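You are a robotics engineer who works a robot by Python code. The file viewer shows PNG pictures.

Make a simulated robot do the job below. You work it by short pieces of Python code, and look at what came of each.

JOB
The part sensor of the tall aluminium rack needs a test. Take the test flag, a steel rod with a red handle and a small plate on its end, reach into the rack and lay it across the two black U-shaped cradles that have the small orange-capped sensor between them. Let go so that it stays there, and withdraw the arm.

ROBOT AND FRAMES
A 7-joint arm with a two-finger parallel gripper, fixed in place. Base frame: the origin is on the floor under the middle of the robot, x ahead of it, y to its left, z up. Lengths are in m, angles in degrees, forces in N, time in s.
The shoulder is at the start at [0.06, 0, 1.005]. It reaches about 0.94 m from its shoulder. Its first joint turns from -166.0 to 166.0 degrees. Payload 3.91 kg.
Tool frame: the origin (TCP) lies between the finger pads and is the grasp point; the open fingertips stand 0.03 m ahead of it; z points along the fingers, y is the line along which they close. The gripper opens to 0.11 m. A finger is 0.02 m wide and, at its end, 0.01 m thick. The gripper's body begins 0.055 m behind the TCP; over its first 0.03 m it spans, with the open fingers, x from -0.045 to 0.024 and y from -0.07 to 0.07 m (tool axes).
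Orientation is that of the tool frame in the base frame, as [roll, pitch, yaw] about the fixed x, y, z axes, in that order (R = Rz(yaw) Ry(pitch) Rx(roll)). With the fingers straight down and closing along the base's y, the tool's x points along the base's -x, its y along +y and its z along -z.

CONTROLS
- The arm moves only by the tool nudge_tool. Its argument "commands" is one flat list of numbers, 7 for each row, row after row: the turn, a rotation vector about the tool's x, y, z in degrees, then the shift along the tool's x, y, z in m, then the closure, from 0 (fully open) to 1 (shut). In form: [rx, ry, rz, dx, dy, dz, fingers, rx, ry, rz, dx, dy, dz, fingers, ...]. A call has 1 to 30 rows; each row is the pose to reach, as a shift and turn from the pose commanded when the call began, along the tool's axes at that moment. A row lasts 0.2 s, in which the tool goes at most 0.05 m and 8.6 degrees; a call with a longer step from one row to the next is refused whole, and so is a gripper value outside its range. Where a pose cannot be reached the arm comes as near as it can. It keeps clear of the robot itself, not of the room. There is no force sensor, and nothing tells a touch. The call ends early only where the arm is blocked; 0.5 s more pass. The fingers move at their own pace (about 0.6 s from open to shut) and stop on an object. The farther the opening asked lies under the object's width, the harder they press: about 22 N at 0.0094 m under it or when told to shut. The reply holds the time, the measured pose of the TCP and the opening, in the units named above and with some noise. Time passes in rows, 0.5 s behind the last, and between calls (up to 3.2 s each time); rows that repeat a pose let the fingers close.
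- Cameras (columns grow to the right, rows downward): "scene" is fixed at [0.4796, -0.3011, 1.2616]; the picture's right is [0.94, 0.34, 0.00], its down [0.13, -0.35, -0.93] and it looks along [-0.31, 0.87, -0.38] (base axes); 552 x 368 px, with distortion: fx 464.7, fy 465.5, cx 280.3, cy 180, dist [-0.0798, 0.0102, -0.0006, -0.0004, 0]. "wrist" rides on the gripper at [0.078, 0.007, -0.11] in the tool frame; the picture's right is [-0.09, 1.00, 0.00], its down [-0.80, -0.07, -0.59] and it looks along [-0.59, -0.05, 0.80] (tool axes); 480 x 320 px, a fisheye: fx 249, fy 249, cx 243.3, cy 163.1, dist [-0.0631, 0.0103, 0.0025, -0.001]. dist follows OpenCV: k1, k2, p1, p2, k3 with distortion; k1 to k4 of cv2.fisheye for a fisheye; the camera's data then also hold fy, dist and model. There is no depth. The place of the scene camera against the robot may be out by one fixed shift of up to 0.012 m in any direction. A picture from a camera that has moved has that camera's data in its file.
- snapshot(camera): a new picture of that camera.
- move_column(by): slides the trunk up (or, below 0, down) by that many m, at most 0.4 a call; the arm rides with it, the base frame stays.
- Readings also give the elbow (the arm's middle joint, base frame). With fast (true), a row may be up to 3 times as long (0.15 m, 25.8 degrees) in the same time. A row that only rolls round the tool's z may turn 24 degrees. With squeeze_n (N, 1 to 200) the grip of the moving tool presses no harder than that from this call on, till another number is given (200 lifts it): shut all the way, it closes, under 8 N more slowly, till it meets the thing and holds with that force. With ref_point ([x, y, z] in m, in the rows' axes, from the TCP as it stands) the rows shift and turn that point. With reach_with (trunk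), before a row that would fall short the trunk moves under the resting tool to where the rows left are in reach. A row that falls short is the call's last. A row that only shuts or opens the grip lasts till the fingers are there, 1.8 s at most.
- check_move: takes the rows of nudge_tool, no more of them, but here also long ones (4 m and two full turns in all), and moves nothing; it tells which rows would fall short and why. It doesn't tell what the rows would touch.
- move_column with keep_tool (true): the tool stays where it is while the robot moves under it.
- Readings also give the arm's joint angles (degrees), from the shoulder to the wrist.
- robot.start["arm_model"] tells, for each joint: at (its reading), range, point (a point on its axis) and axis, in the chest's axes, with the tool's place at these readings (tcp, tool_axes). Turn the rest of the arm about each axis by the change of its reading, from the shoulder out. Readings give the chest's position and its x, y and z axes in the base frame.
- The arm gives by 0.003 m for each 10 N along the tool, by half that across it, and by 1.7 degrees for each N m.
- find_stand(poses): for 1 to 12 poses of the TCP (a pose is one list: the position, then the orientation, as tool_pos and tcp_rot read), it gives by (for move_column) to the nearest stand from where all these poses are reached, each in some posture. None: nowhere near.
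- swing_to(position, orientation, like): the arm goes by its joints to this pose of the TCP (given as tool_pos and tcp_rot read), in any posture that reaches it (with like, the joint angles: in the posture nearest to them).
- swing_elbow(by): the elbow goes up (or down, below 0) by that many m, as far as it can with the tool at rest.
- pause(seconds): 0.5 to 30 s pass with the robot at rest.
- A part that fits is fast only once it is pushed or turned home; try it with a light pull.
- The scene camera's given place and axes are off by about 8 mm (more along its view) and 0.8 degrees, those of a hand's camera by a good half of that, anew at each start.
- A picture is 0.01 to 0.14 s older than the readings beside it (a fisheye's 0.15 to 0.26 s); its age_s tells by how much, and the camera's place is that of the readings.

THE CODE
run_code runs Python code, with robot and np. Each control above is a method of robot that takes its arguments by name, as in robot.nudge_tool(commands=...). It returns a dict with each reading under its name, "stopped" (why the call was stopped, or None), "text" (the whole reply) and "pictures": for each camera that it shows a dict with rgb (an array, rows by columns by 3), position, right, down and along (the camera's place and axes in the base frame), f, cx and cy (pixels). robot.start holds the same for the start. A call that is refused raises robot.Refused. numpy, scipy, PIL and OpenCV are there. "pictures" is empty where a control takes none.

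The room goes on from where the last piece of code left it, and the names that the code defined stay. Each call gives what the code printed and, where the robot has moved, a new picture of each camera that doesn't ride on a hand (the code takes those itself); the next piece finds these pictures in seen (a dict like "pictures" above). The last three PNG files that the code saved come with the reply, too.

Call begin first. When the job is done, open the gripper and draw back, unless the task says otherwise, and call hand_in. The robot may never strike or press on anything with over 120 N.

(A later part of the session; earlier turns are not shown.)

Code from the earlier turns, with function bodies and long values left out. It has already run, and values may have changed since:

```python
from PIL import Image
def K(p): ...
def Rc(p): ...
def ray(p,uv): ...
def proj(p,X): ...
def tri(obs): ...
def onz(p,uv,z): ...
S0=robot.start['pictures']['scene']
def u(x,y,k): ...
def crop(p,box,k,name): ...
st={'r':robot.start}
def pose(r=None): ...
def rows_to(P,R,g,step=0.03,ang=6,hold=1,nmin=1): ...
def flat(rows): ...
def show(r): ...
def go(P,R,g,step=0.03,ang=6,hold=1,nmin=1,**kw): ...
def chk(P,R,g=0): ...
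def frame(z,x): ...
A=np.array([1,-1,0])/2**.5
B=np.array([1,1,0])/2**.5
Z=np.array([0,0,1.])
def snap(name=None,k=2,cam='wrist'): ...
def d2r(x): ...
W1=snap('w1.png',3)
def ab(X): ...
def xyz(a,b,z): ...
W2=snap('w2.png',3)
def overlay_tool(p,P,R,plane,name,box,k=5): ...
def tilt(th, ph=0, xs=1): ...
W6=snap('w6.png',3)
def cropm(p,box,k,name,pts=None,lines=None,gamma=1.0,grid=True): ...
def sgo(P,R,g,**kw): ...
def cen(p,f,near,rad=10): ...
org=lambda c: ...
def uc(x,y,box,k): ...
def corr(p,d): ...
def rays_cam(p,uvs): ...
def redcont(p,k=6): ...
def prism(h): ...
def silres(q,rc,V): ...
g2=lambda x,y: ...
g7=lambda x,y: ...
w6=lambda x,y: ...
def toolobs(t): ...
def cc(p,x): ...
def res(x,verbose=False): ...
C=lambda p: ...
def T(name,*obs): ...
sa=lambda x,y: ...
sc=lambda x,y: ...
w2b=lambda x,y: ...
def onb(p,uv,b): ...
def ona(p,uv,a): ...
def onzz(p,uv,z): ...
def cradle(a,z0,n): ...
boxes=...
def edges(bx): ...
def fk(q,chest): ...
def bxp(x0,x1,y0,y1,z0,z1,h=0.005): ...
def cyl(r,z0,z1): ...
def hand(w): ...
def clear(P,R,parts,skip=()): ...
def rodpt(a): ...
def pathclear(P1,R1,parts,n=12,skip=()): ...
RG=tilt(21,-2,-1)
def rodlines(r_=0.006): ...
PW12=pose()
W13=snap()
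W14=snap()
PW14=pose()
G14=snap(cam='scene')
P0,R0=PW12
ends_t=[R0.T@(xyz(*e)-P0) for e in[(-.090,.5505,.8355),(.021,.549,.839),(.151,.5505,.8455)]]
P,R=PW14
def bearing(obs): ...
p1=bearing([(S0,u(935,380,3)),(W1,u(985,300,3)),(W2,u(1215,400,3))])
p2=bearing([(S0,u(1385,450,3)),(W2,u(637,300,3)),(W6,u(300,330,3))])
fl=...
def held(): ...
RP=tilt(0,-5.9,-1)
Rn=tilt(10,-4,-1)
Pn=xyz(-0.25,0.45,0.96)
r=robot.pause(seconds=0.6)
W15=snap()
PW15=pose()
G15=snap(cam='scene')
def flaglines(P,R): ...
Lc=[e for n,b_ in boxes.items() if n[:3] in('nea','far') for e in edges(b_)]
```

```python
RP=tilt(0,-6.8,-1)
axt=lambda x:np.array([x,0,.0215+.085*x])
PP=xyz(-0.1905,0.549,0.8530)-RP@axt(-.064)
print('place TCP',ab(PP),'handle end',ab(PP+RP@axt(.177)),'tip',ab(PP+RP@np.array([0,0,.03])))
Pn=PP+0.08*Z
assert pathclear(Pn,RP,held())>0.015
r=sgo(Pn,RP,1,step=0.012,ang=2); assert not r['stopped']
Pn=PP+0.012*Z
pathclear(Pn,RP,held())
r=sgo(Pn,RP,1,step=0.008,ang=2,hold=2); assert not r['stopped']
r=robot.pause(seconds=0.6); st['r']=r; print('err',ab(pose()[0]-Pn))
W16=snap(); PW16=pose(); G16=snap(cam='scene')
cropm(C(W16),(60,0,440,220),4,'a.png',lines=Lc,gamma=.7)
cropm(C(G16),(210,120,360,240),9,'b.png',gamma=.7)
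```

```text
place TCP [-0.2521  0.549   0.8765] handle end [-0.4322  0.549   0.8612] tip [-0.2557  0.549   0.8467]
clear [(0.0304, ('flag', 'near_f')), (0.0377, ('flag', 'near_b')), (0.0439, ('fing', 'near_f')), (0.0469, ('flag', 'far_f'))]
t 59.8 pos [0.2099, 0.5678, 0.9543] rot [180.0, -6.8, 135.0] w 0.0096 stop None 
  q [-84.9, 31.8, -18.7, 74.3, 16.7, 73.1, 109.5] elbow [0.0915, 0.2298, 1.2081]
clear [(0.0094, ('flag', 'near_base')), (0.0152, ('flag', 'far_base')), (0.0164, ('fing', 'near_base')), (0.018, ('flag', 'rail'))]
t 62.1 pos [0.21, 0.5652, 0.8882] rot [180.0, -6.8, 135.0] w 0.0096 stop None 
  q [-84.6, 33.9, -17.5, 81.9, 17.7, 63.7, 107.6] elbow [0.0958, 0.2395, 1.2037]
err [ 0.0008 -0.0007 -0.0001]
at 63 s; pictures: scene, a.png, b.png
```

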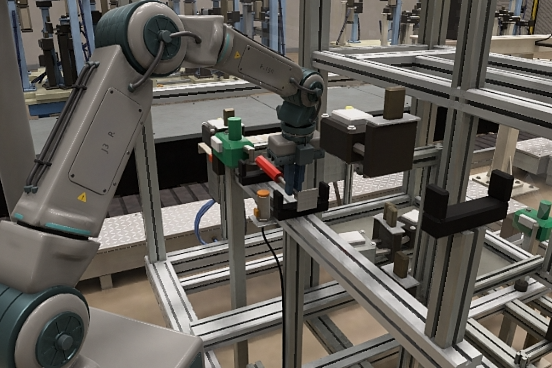

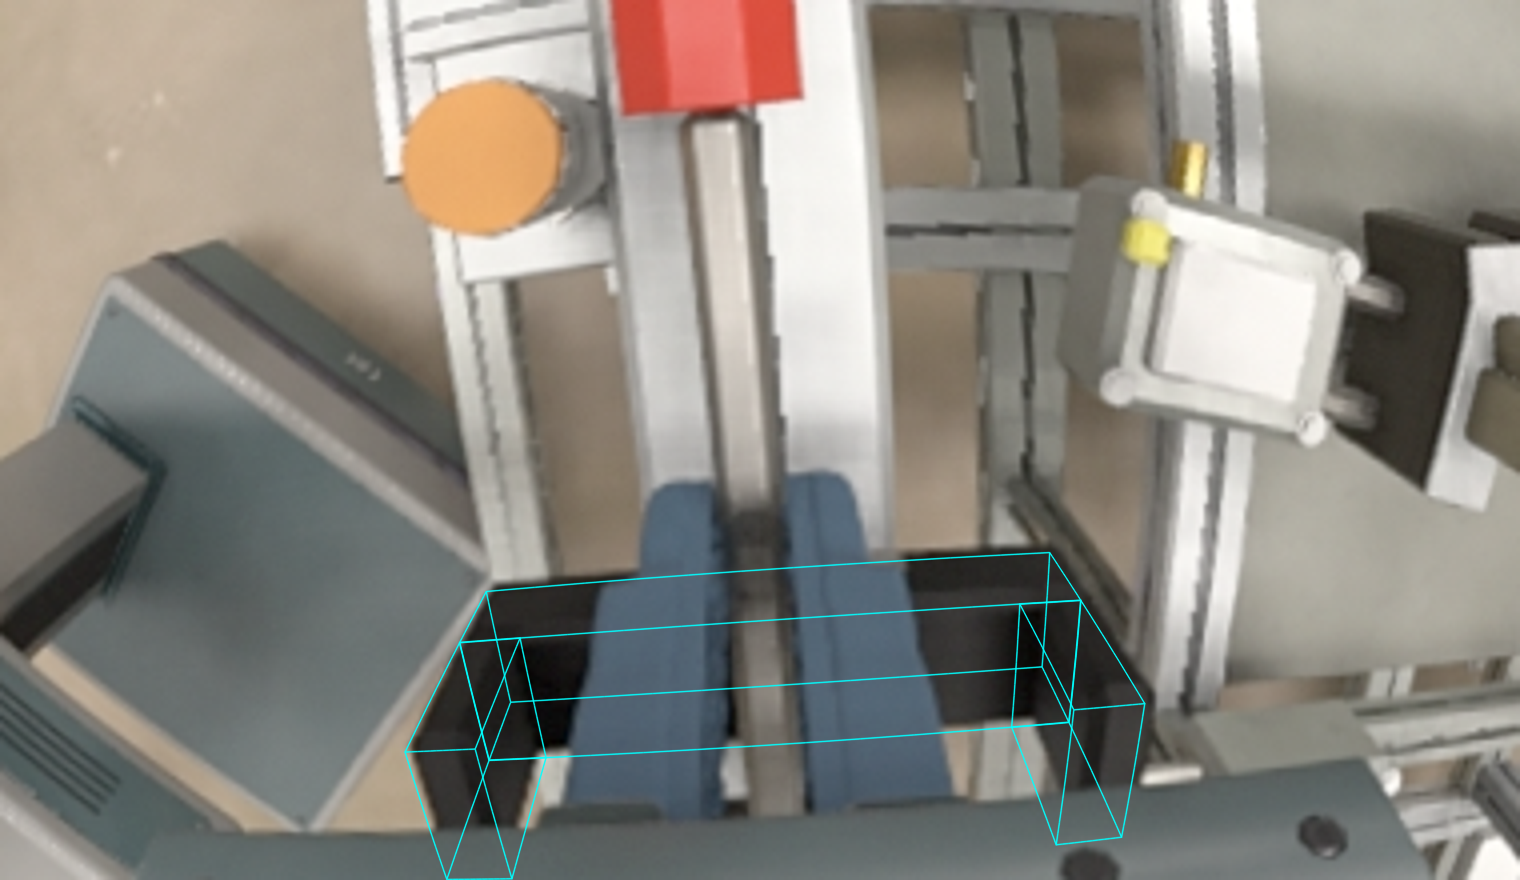

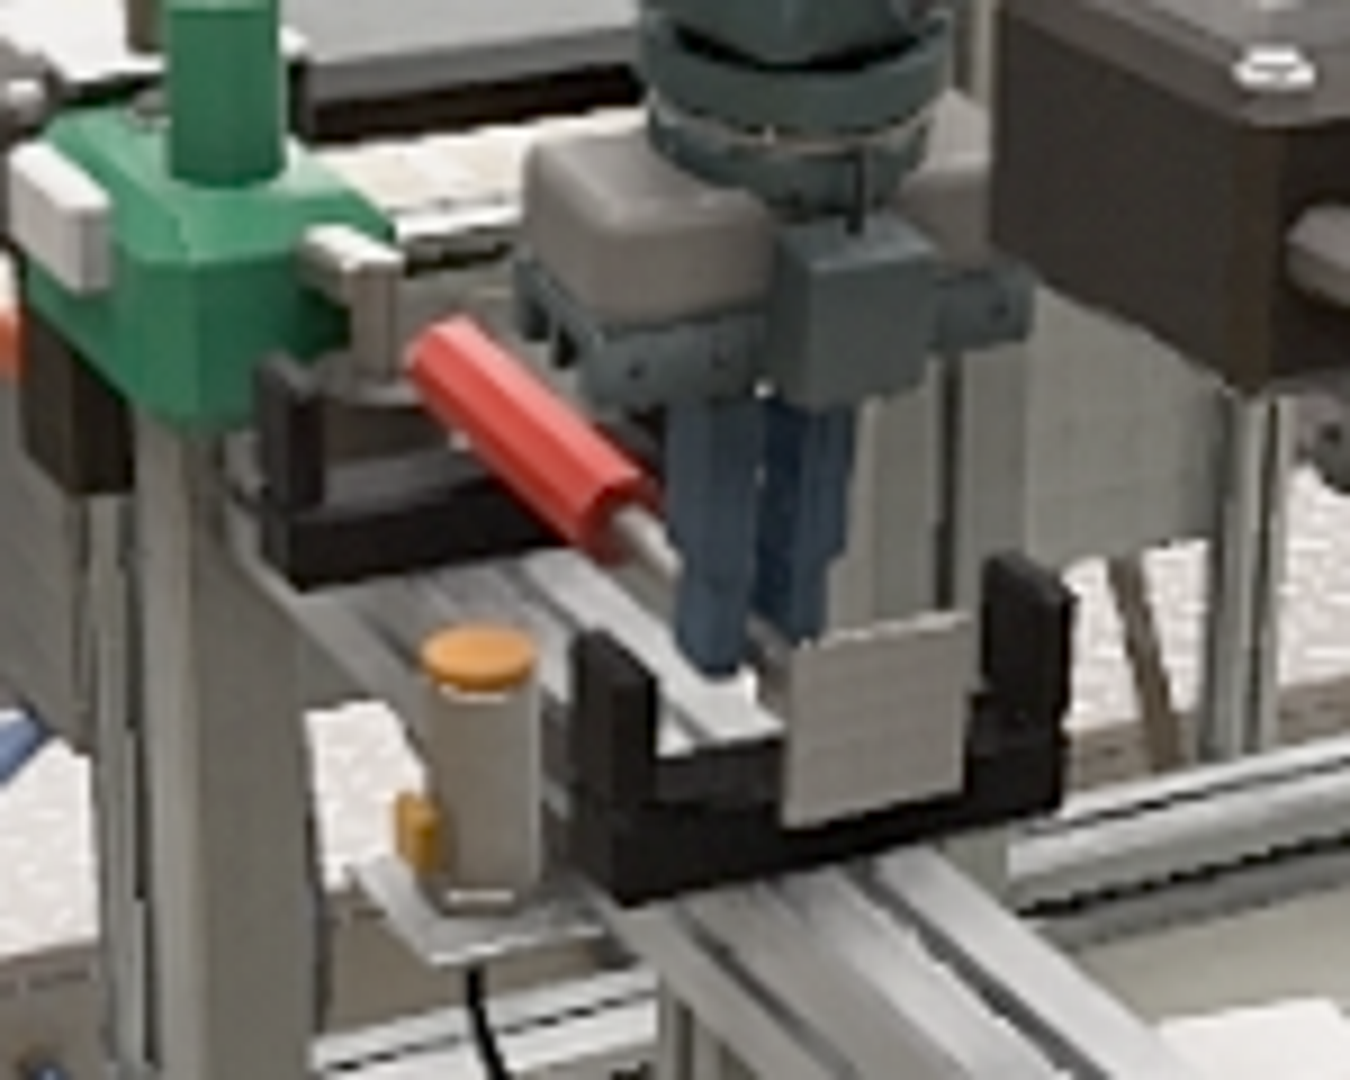

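```python
def hstat(p):
    c=p['rgb'].astype(float)[0:45,200:275]; s=np.clip((c[...,0]-np.maximum(c[...,1],c[...,2]))/60,0,1)
    return s[5:20].sum(1).mean().round(2), s[:,25:55].sum(0).mean().round(2)
print(hstat(W16))
R0=pose()[1]
ims=[]
for dz,da in [(-.005,-.002),(-.004,0),(-.002,0),(-.0015,0)]:
    d=R0.T@(dz*Z+da*A)
    r=robot.nudge_tool(commands=flat([[0,0,0,*(d*f),1] for f in(.34,.67,1,1)])); 
    r=robot.pause(seconds=0.5); st['r']=r
    w=snap(); gsc=snap(cam='scene'); print(ab(pose()[0]),r['tcp_rot'],r['grip_width'],hstat(w))
    ims.append(cropm(gsc,(245,145,335,225),8,None,gamma=.7))
Image.fromarray(np.vstack([np.hstack(ims[:2]),np.hstack(ims[2:])])).save('a.png')
cropm(w,(60,0,440,220),4,'b.png',gamma=.7)
```

```text
(np.float64(49.14), np.float64(30.06))
[-0.2534  0.5475  0.8859] [180.0, -6.8, 135.0] 0.0096 (np.float64(48.73), np.float64(30.27))
[-0.2543  0.548   0.8808] [179.9, -6.7, 135.0] 0.0096 (np.float64(48.42), np.float64(29.79))
[-0.2543  0.548   0.8808] [179.9, -6.8, 135.0] 0.0096 (np.float64(48.39), np.float64(29.74))
[-0.2542  0.5479  0.8808] [179.8, -6.9, 135.0] 0.0096 (np.float64(47.89), np.float64(29.87))
at 69 s; pictures: scene, a.png, b.png
```

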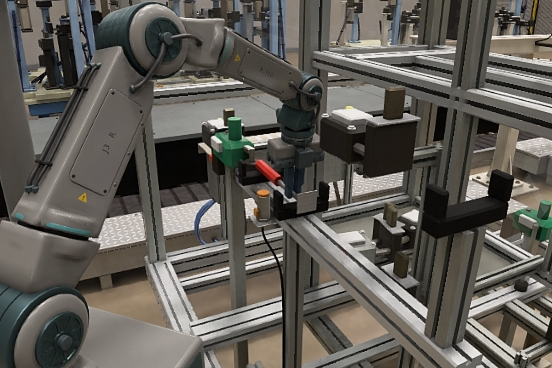

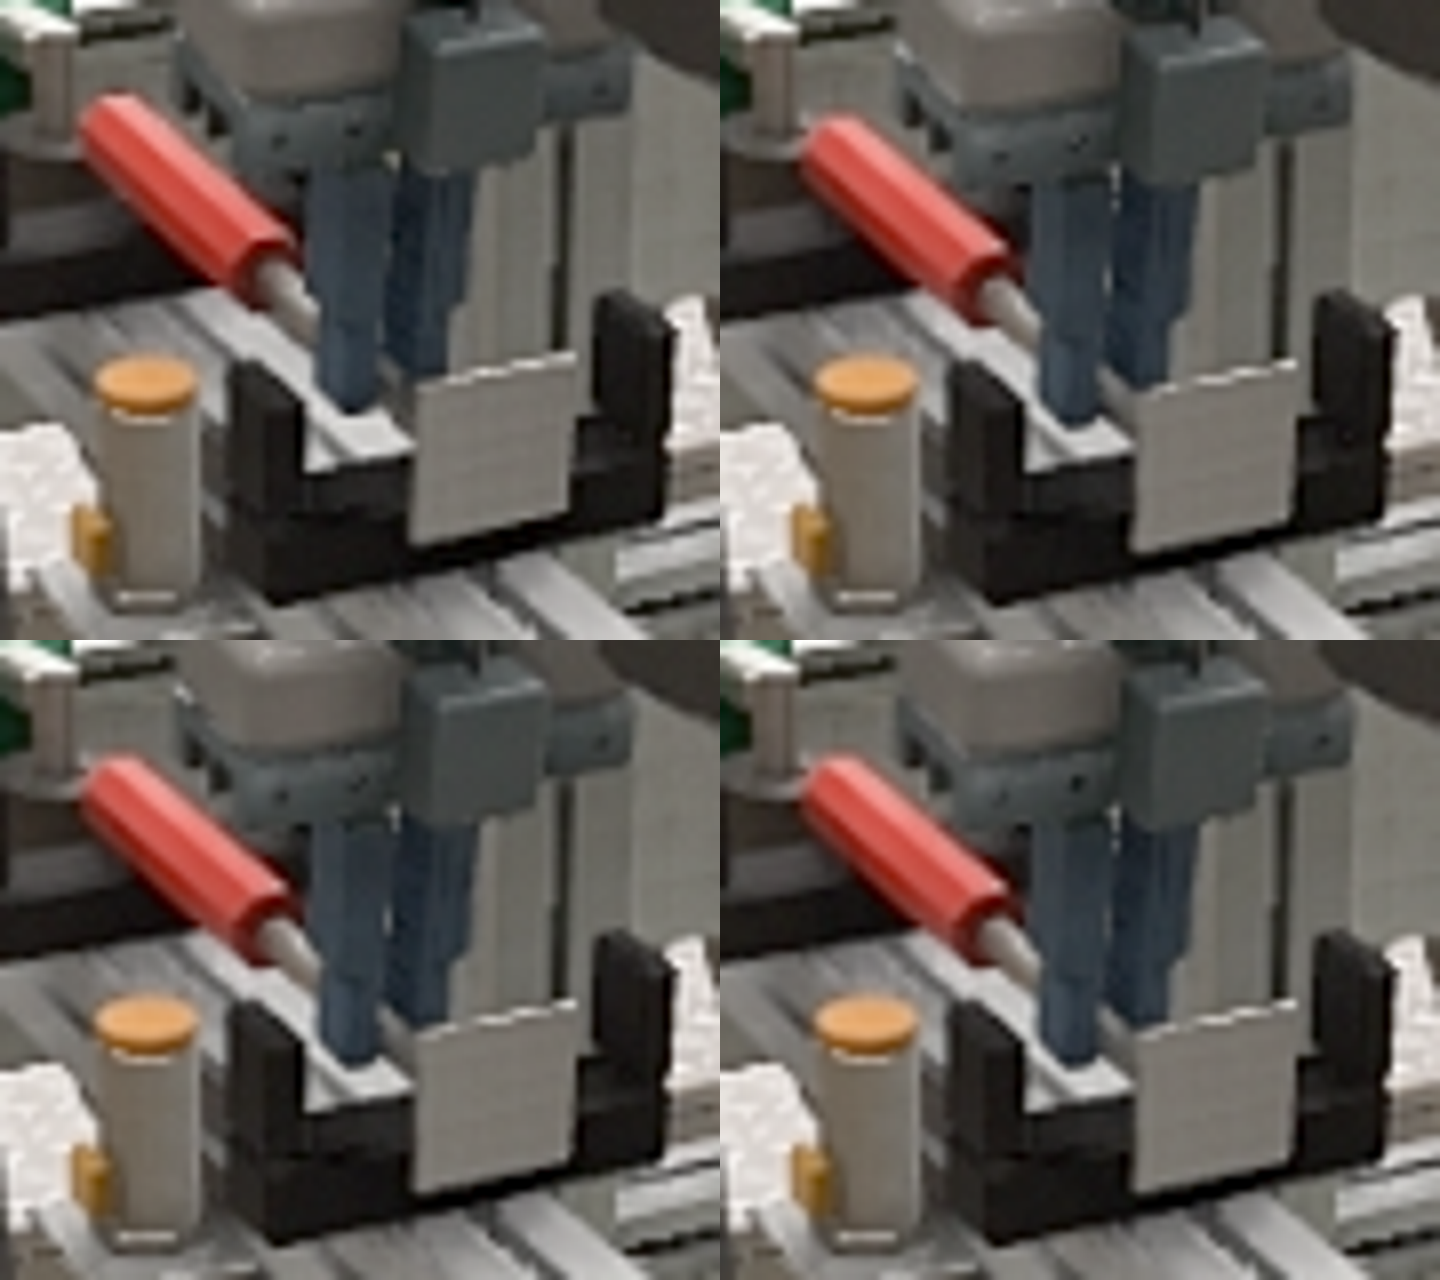

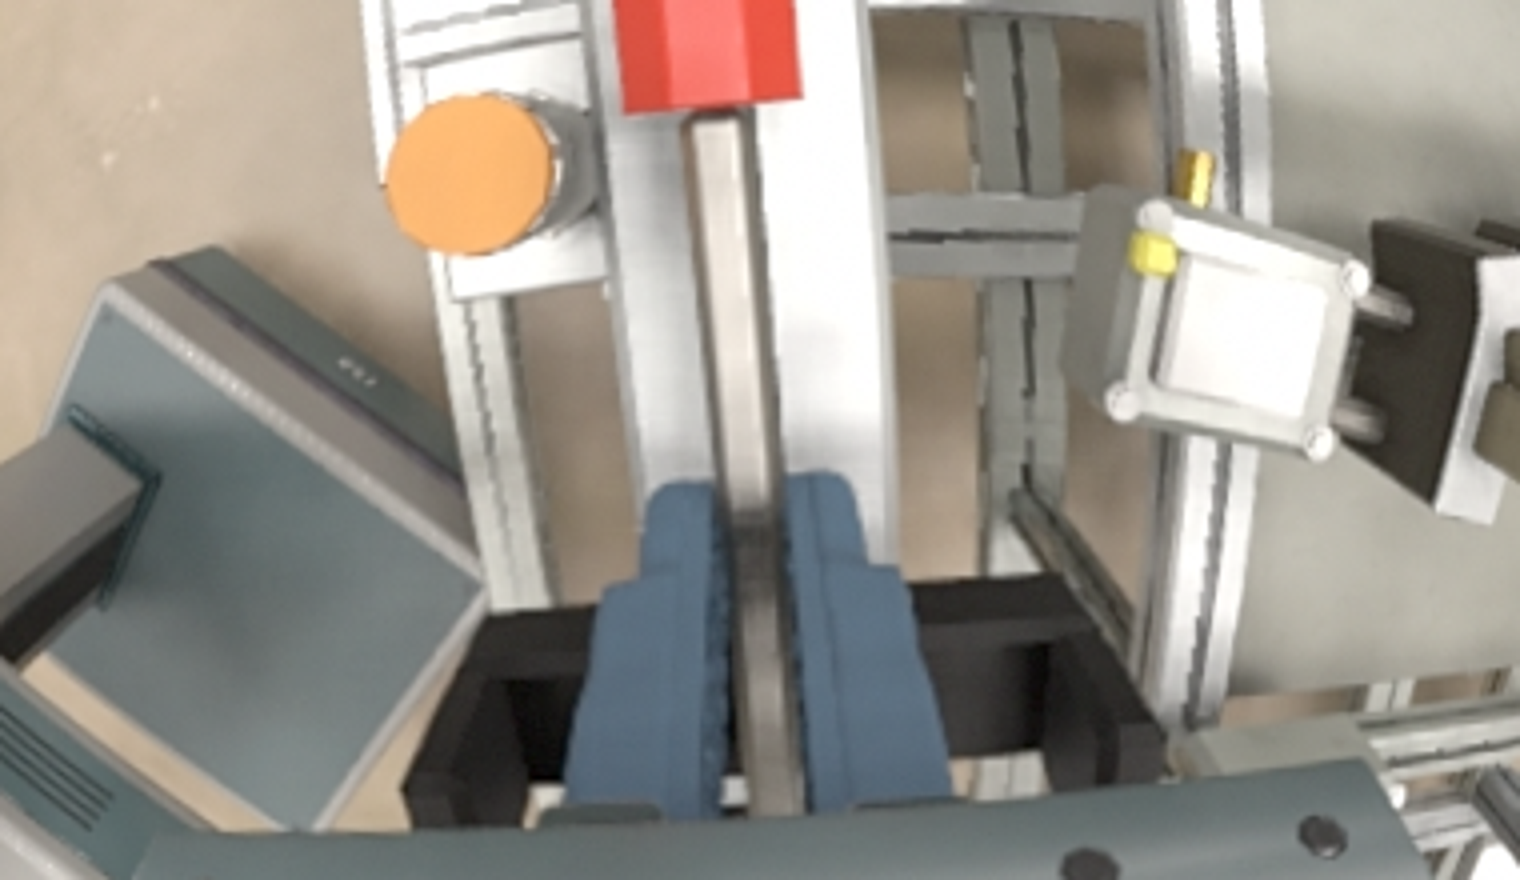

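```python
d=pose()[1].T@(0.002*Z)
r=robot.nudge_tool(commands=flat([[0,0,0,*d,gg] for gg in(1,1,0.94,0.9,0.87,0.84,0.8,0.75,0.7,0.7)])); show(r)
r=robot.pause(seconds=1.0); st['r']=r; show(r)
w=snap(); gsc=snap(cam='scene')
cropm(gsc,(225,135,345,235),10,'a.png',gamma=.7)
cropm(w,(60,0,440,220),4,'b.png',gamma=.7)
```

```text
t 71.0 pos [0.2069, 0.5659, 0.8782] rot [179.9, -6.8, 135.0] w 0.0324 stop None 
  q [-84.6, 34.6, -17.2, 82.4, 17.9, 62.4, 107.5] elbow [0.0965, 0.2422, 1.201]
t 72.0 pos [0.2069, 0.5659, 0.8782] rot [179.9, -6.8, 135.0] w 0.0324 stop None 
  q [-84.6, 34.6, -17.2, 82.4, 17.9, 62.4, 107.5] elbow [0.0965, 0.2422, 1.201]
at 72 s; pictures: scene, a.png, b.png
```

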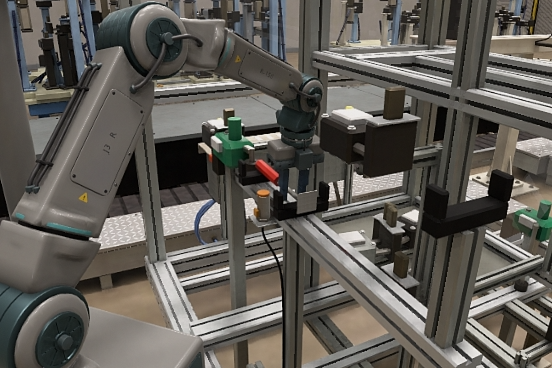

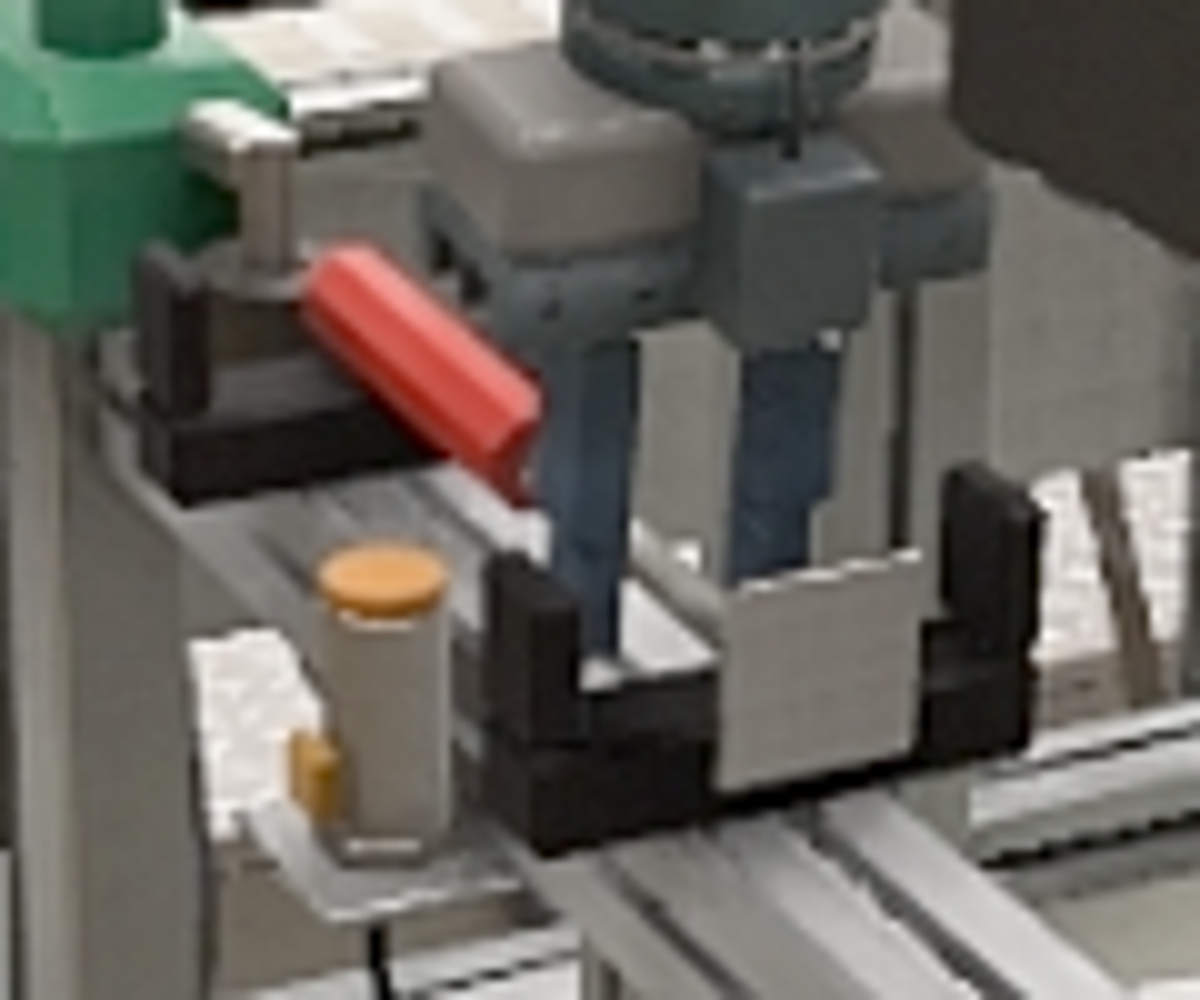

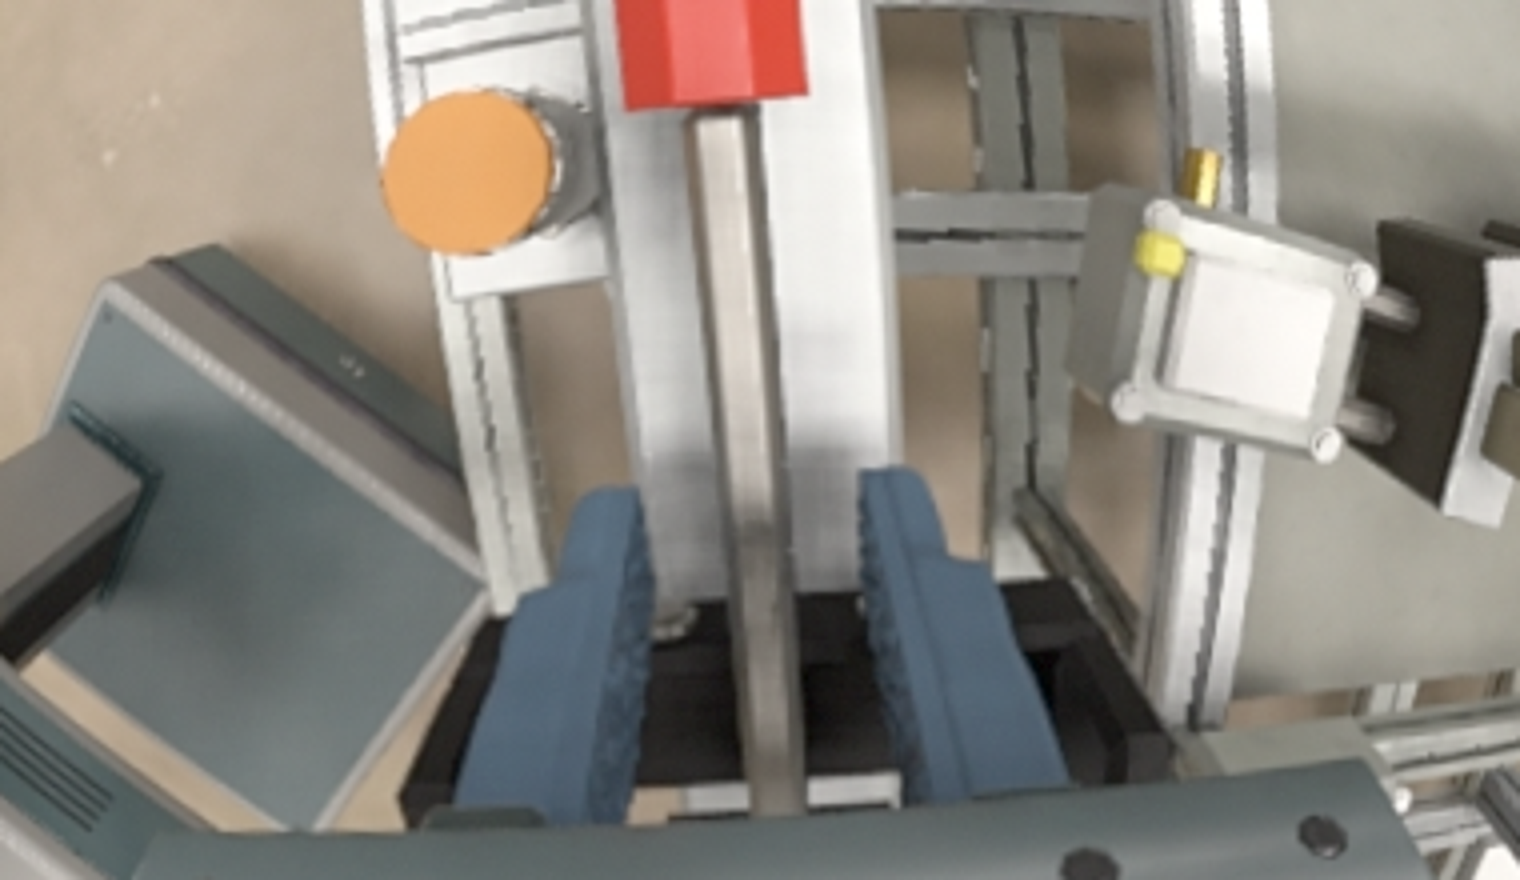

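```python
P,R=pose()
Pn=P+0.10*Z
pathclear(Pn,R,hand(.033))
r=sgo(Pn,R,0.7,step=0.01); assert not r['stopped']
Pn=xyz(-0.35,0.52,1.0); Rn=tilt(5,0,-1)
assert pathclear(Pn,Rn,hand(.11))>0.02
r=sgo(Pn,Rn,0,step=0.015,ang=3); assert not r['stopped']
r=robot.pause(seconds=1.0); st['r']=r
W18=snap(); G18=snap(cam='scene')
cropm(W18,(120,0,400,220),5,'a.png',gamma=.7)
cropm(G18,(225,135,345,235),10,'b.png',gamma=.7)
```

```text
clear [(0.0146, ('fing', 'near_f')), (0.015, ('fing', 'near_base')), (0.0188, ('fing', 'near_b')), (0.0222, ('fing', 'rail'))]
t 74.4 pos [0.2066, 0.5687, 0.978] rot [179.9, -6.8, 135.0] w 0.0324 stop None 
  q [-84.3, 30.9, -17.7, 71.6, 15.6, 76.3, 110.9] elbow [0.0955, 0.2241, 1.2132]
clear [(0.0652, ('fing', 'near_f')), (0.0654, ('fing', 'near_b')), (0.0719, ('body', 'block')), (0.0744, ('wrist', 'block'))]
t 76.2 pos [0.1222, 0.6154, 1.0014] rot [175.2, 0.2, 134.7] w 0.1099 stop None 
  q [-95.0, 36.7, -18.8, 58.2, 8.2, 82.7, 124.7] elbow [0.0483, 0.2572, 1.1895]
at 77 s; pictures: scene, a.png, b.png
```

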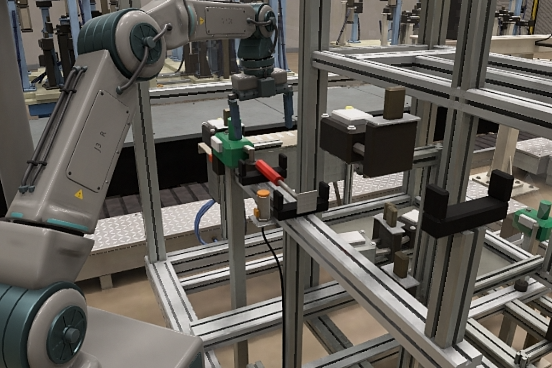

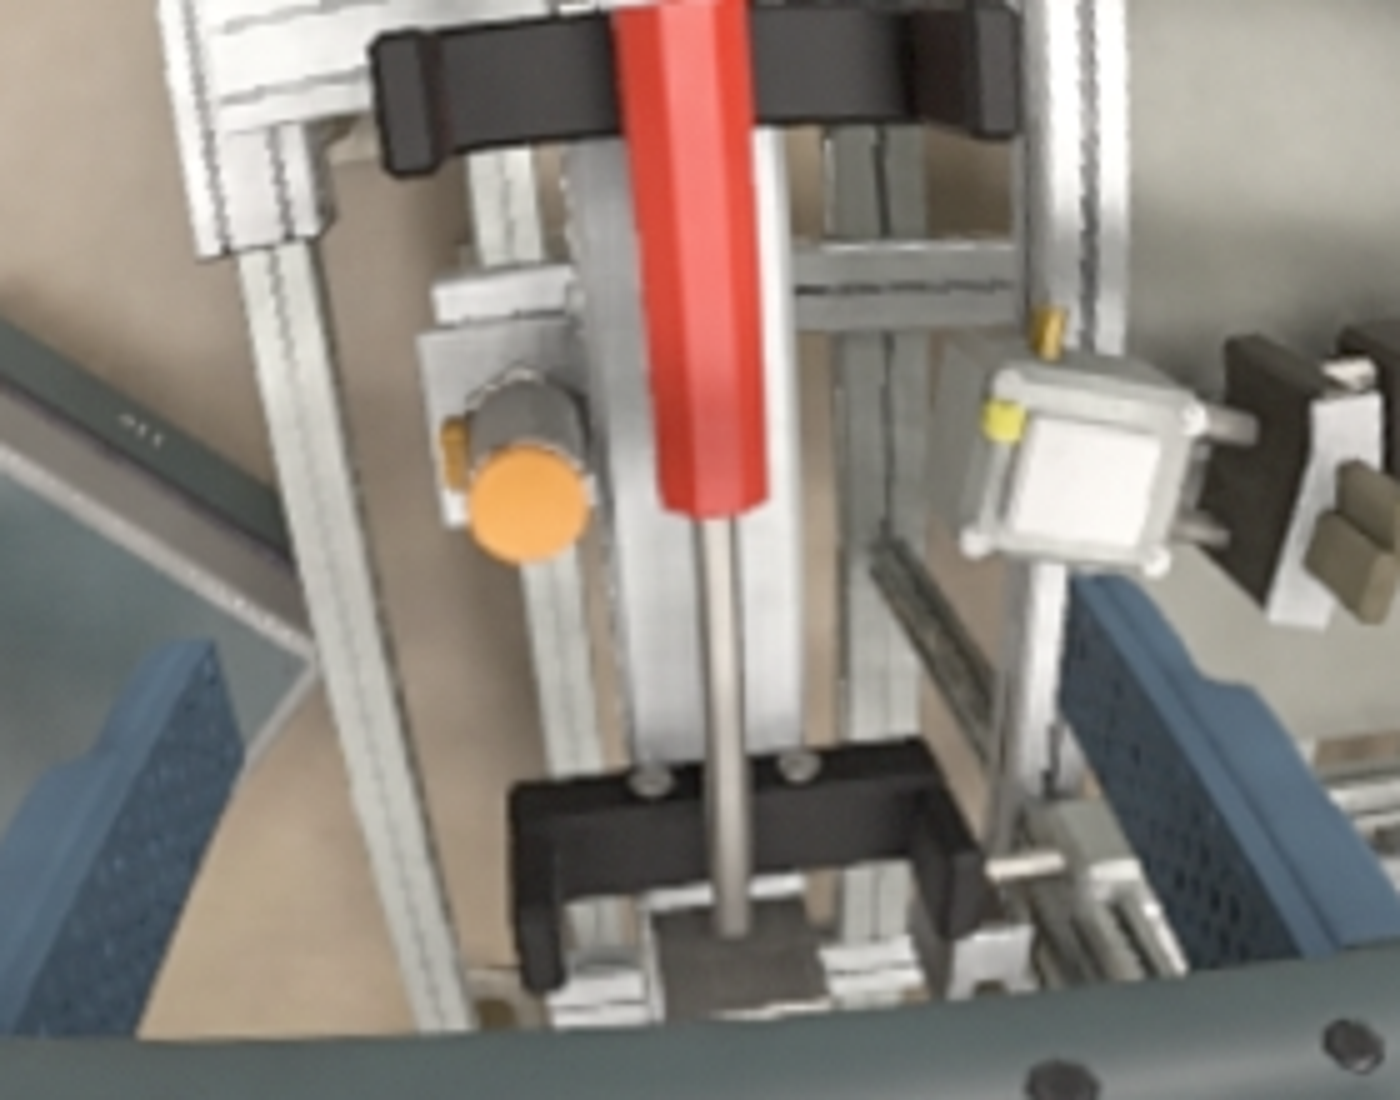

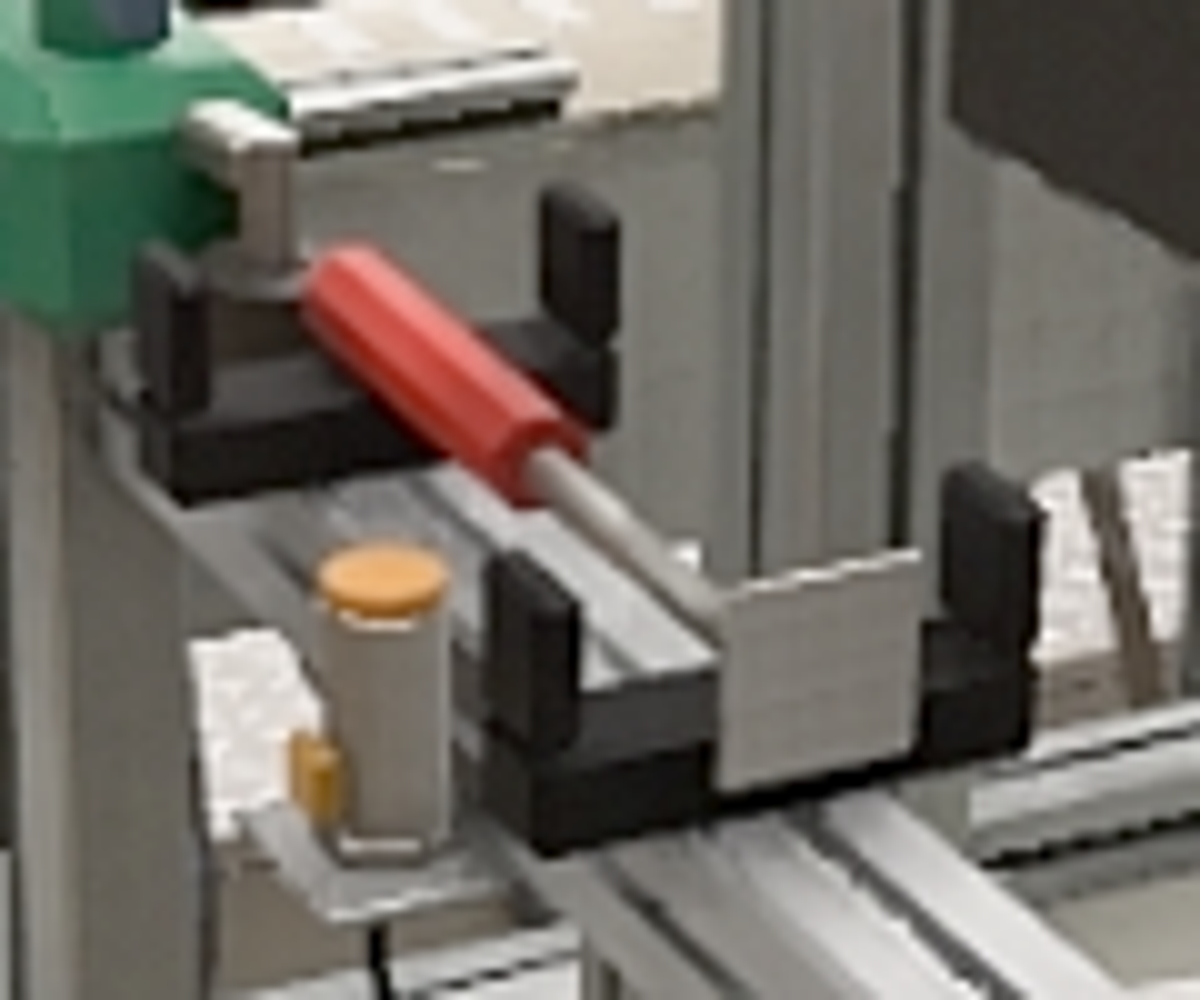

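```python
Pn=xyz(-0.34,0.25,1.08); Rn=tilt(0,0,-1)
assert pathclear(Pn,Rn,hand(.11))>0.03
r=sgo(Pn,Rn,0,step=0.02,ang=3)
r=robot.pause(seconds=4.0); st['r']=r; show(r)
G19=snap('g.png',3,cam='scene')
Image.fromarray(np.hstack([cropm(G18,(225,135,345,235),6,None,gamma=.7),cropm(G19,(225,135,345,235),6,None,gamma=.7)])).save('a.png')
```

```text
clear [(0.0973, ('fing', 'far_f')), (0.104, ('fing', 'far_b')), (0.1126, ('fing', 'beam')), (0.1275, ('body', 'beam'))]
t 81.6 pos [-0.0639, 0.414, 1.0773] rot [179.7, 0.0, 135.2] w 0.1099 stop None 
  q [-91.5, 6.6, 17.1, 89.4, -2.3, 84.1, 153.6] elbow [0.0485, 0.0789, 1.2809]
t 85.6 pos [-0.0639, 0.4153, 1.0782] rot [179.7, -0.1, 135.2] w 0.1099 stop None 
  q [-91.5, 6.7, 17.1, 89.2, -2.3, 84.3, 153.5] elbow [0.0481, 0.0802, 1.2788]
at 86 s; pictures: scene, g.png, a.png
```

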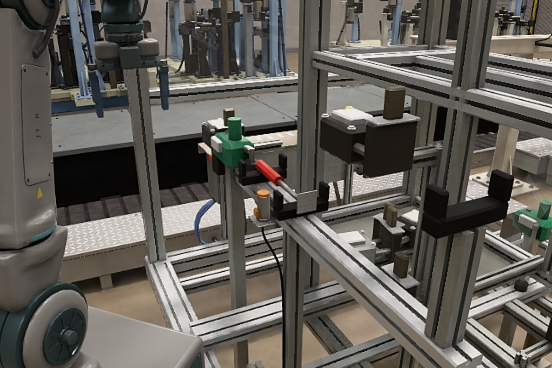

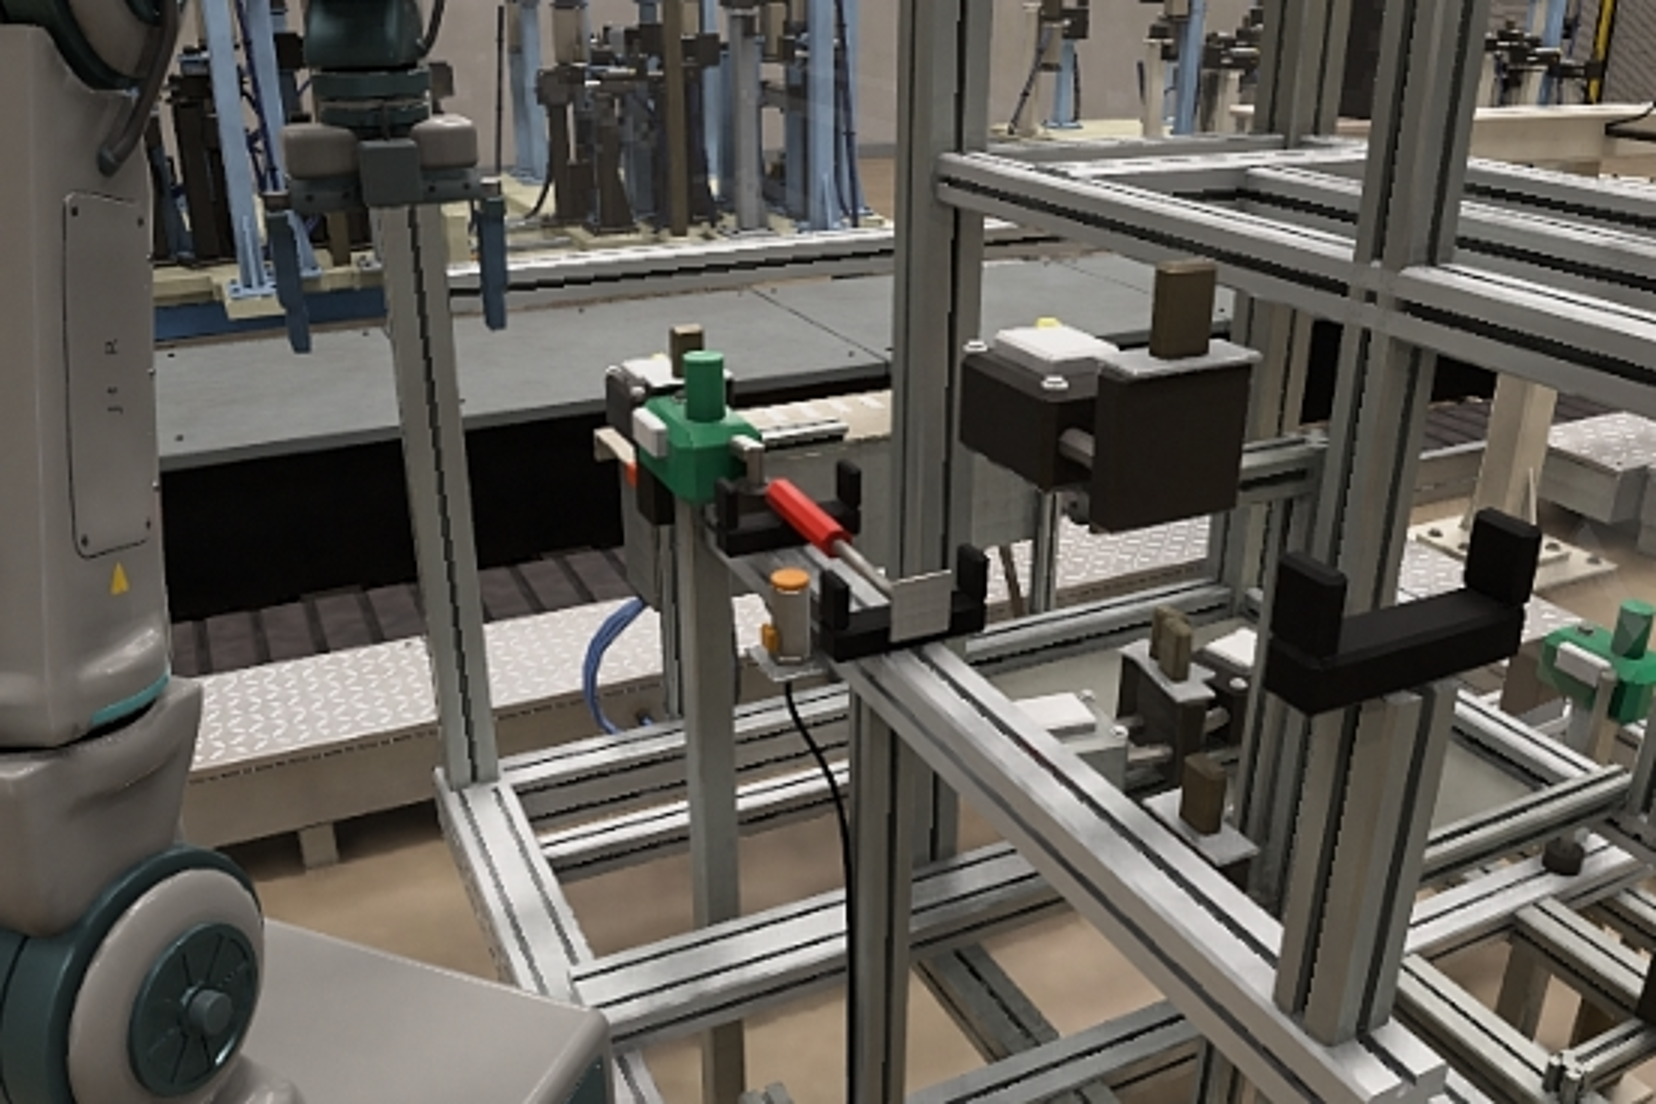

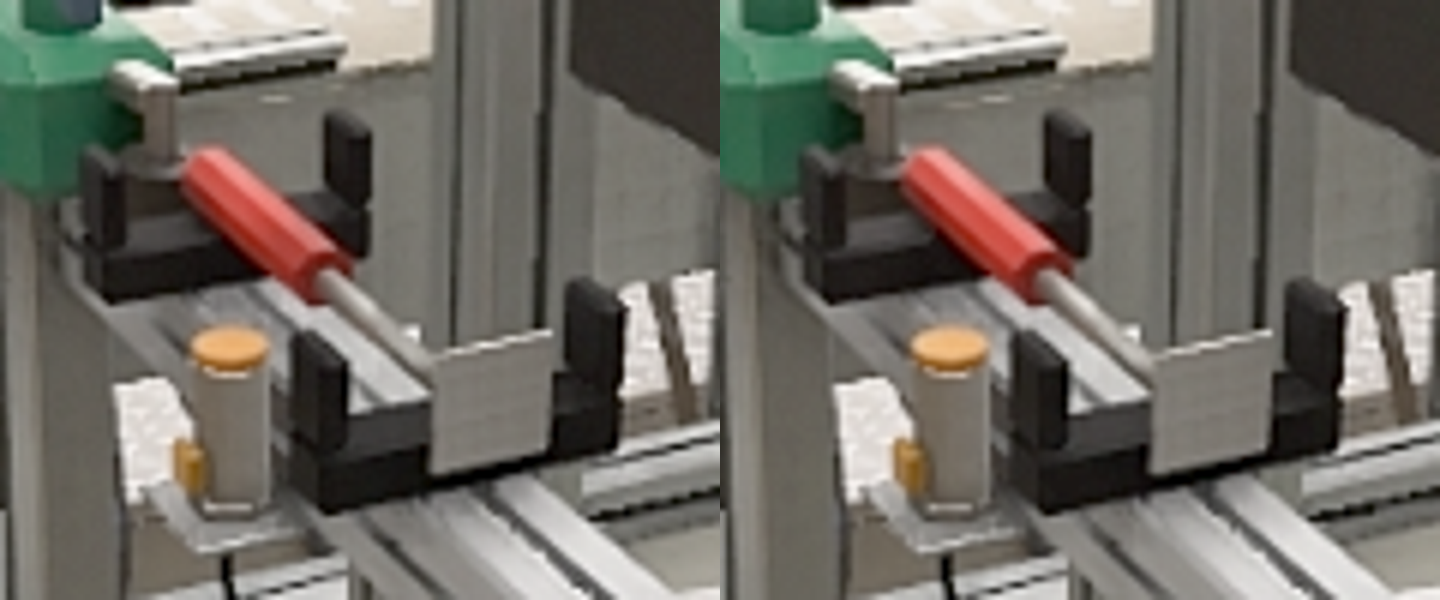

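Request:
hand_in()

```text
Handed in.
```

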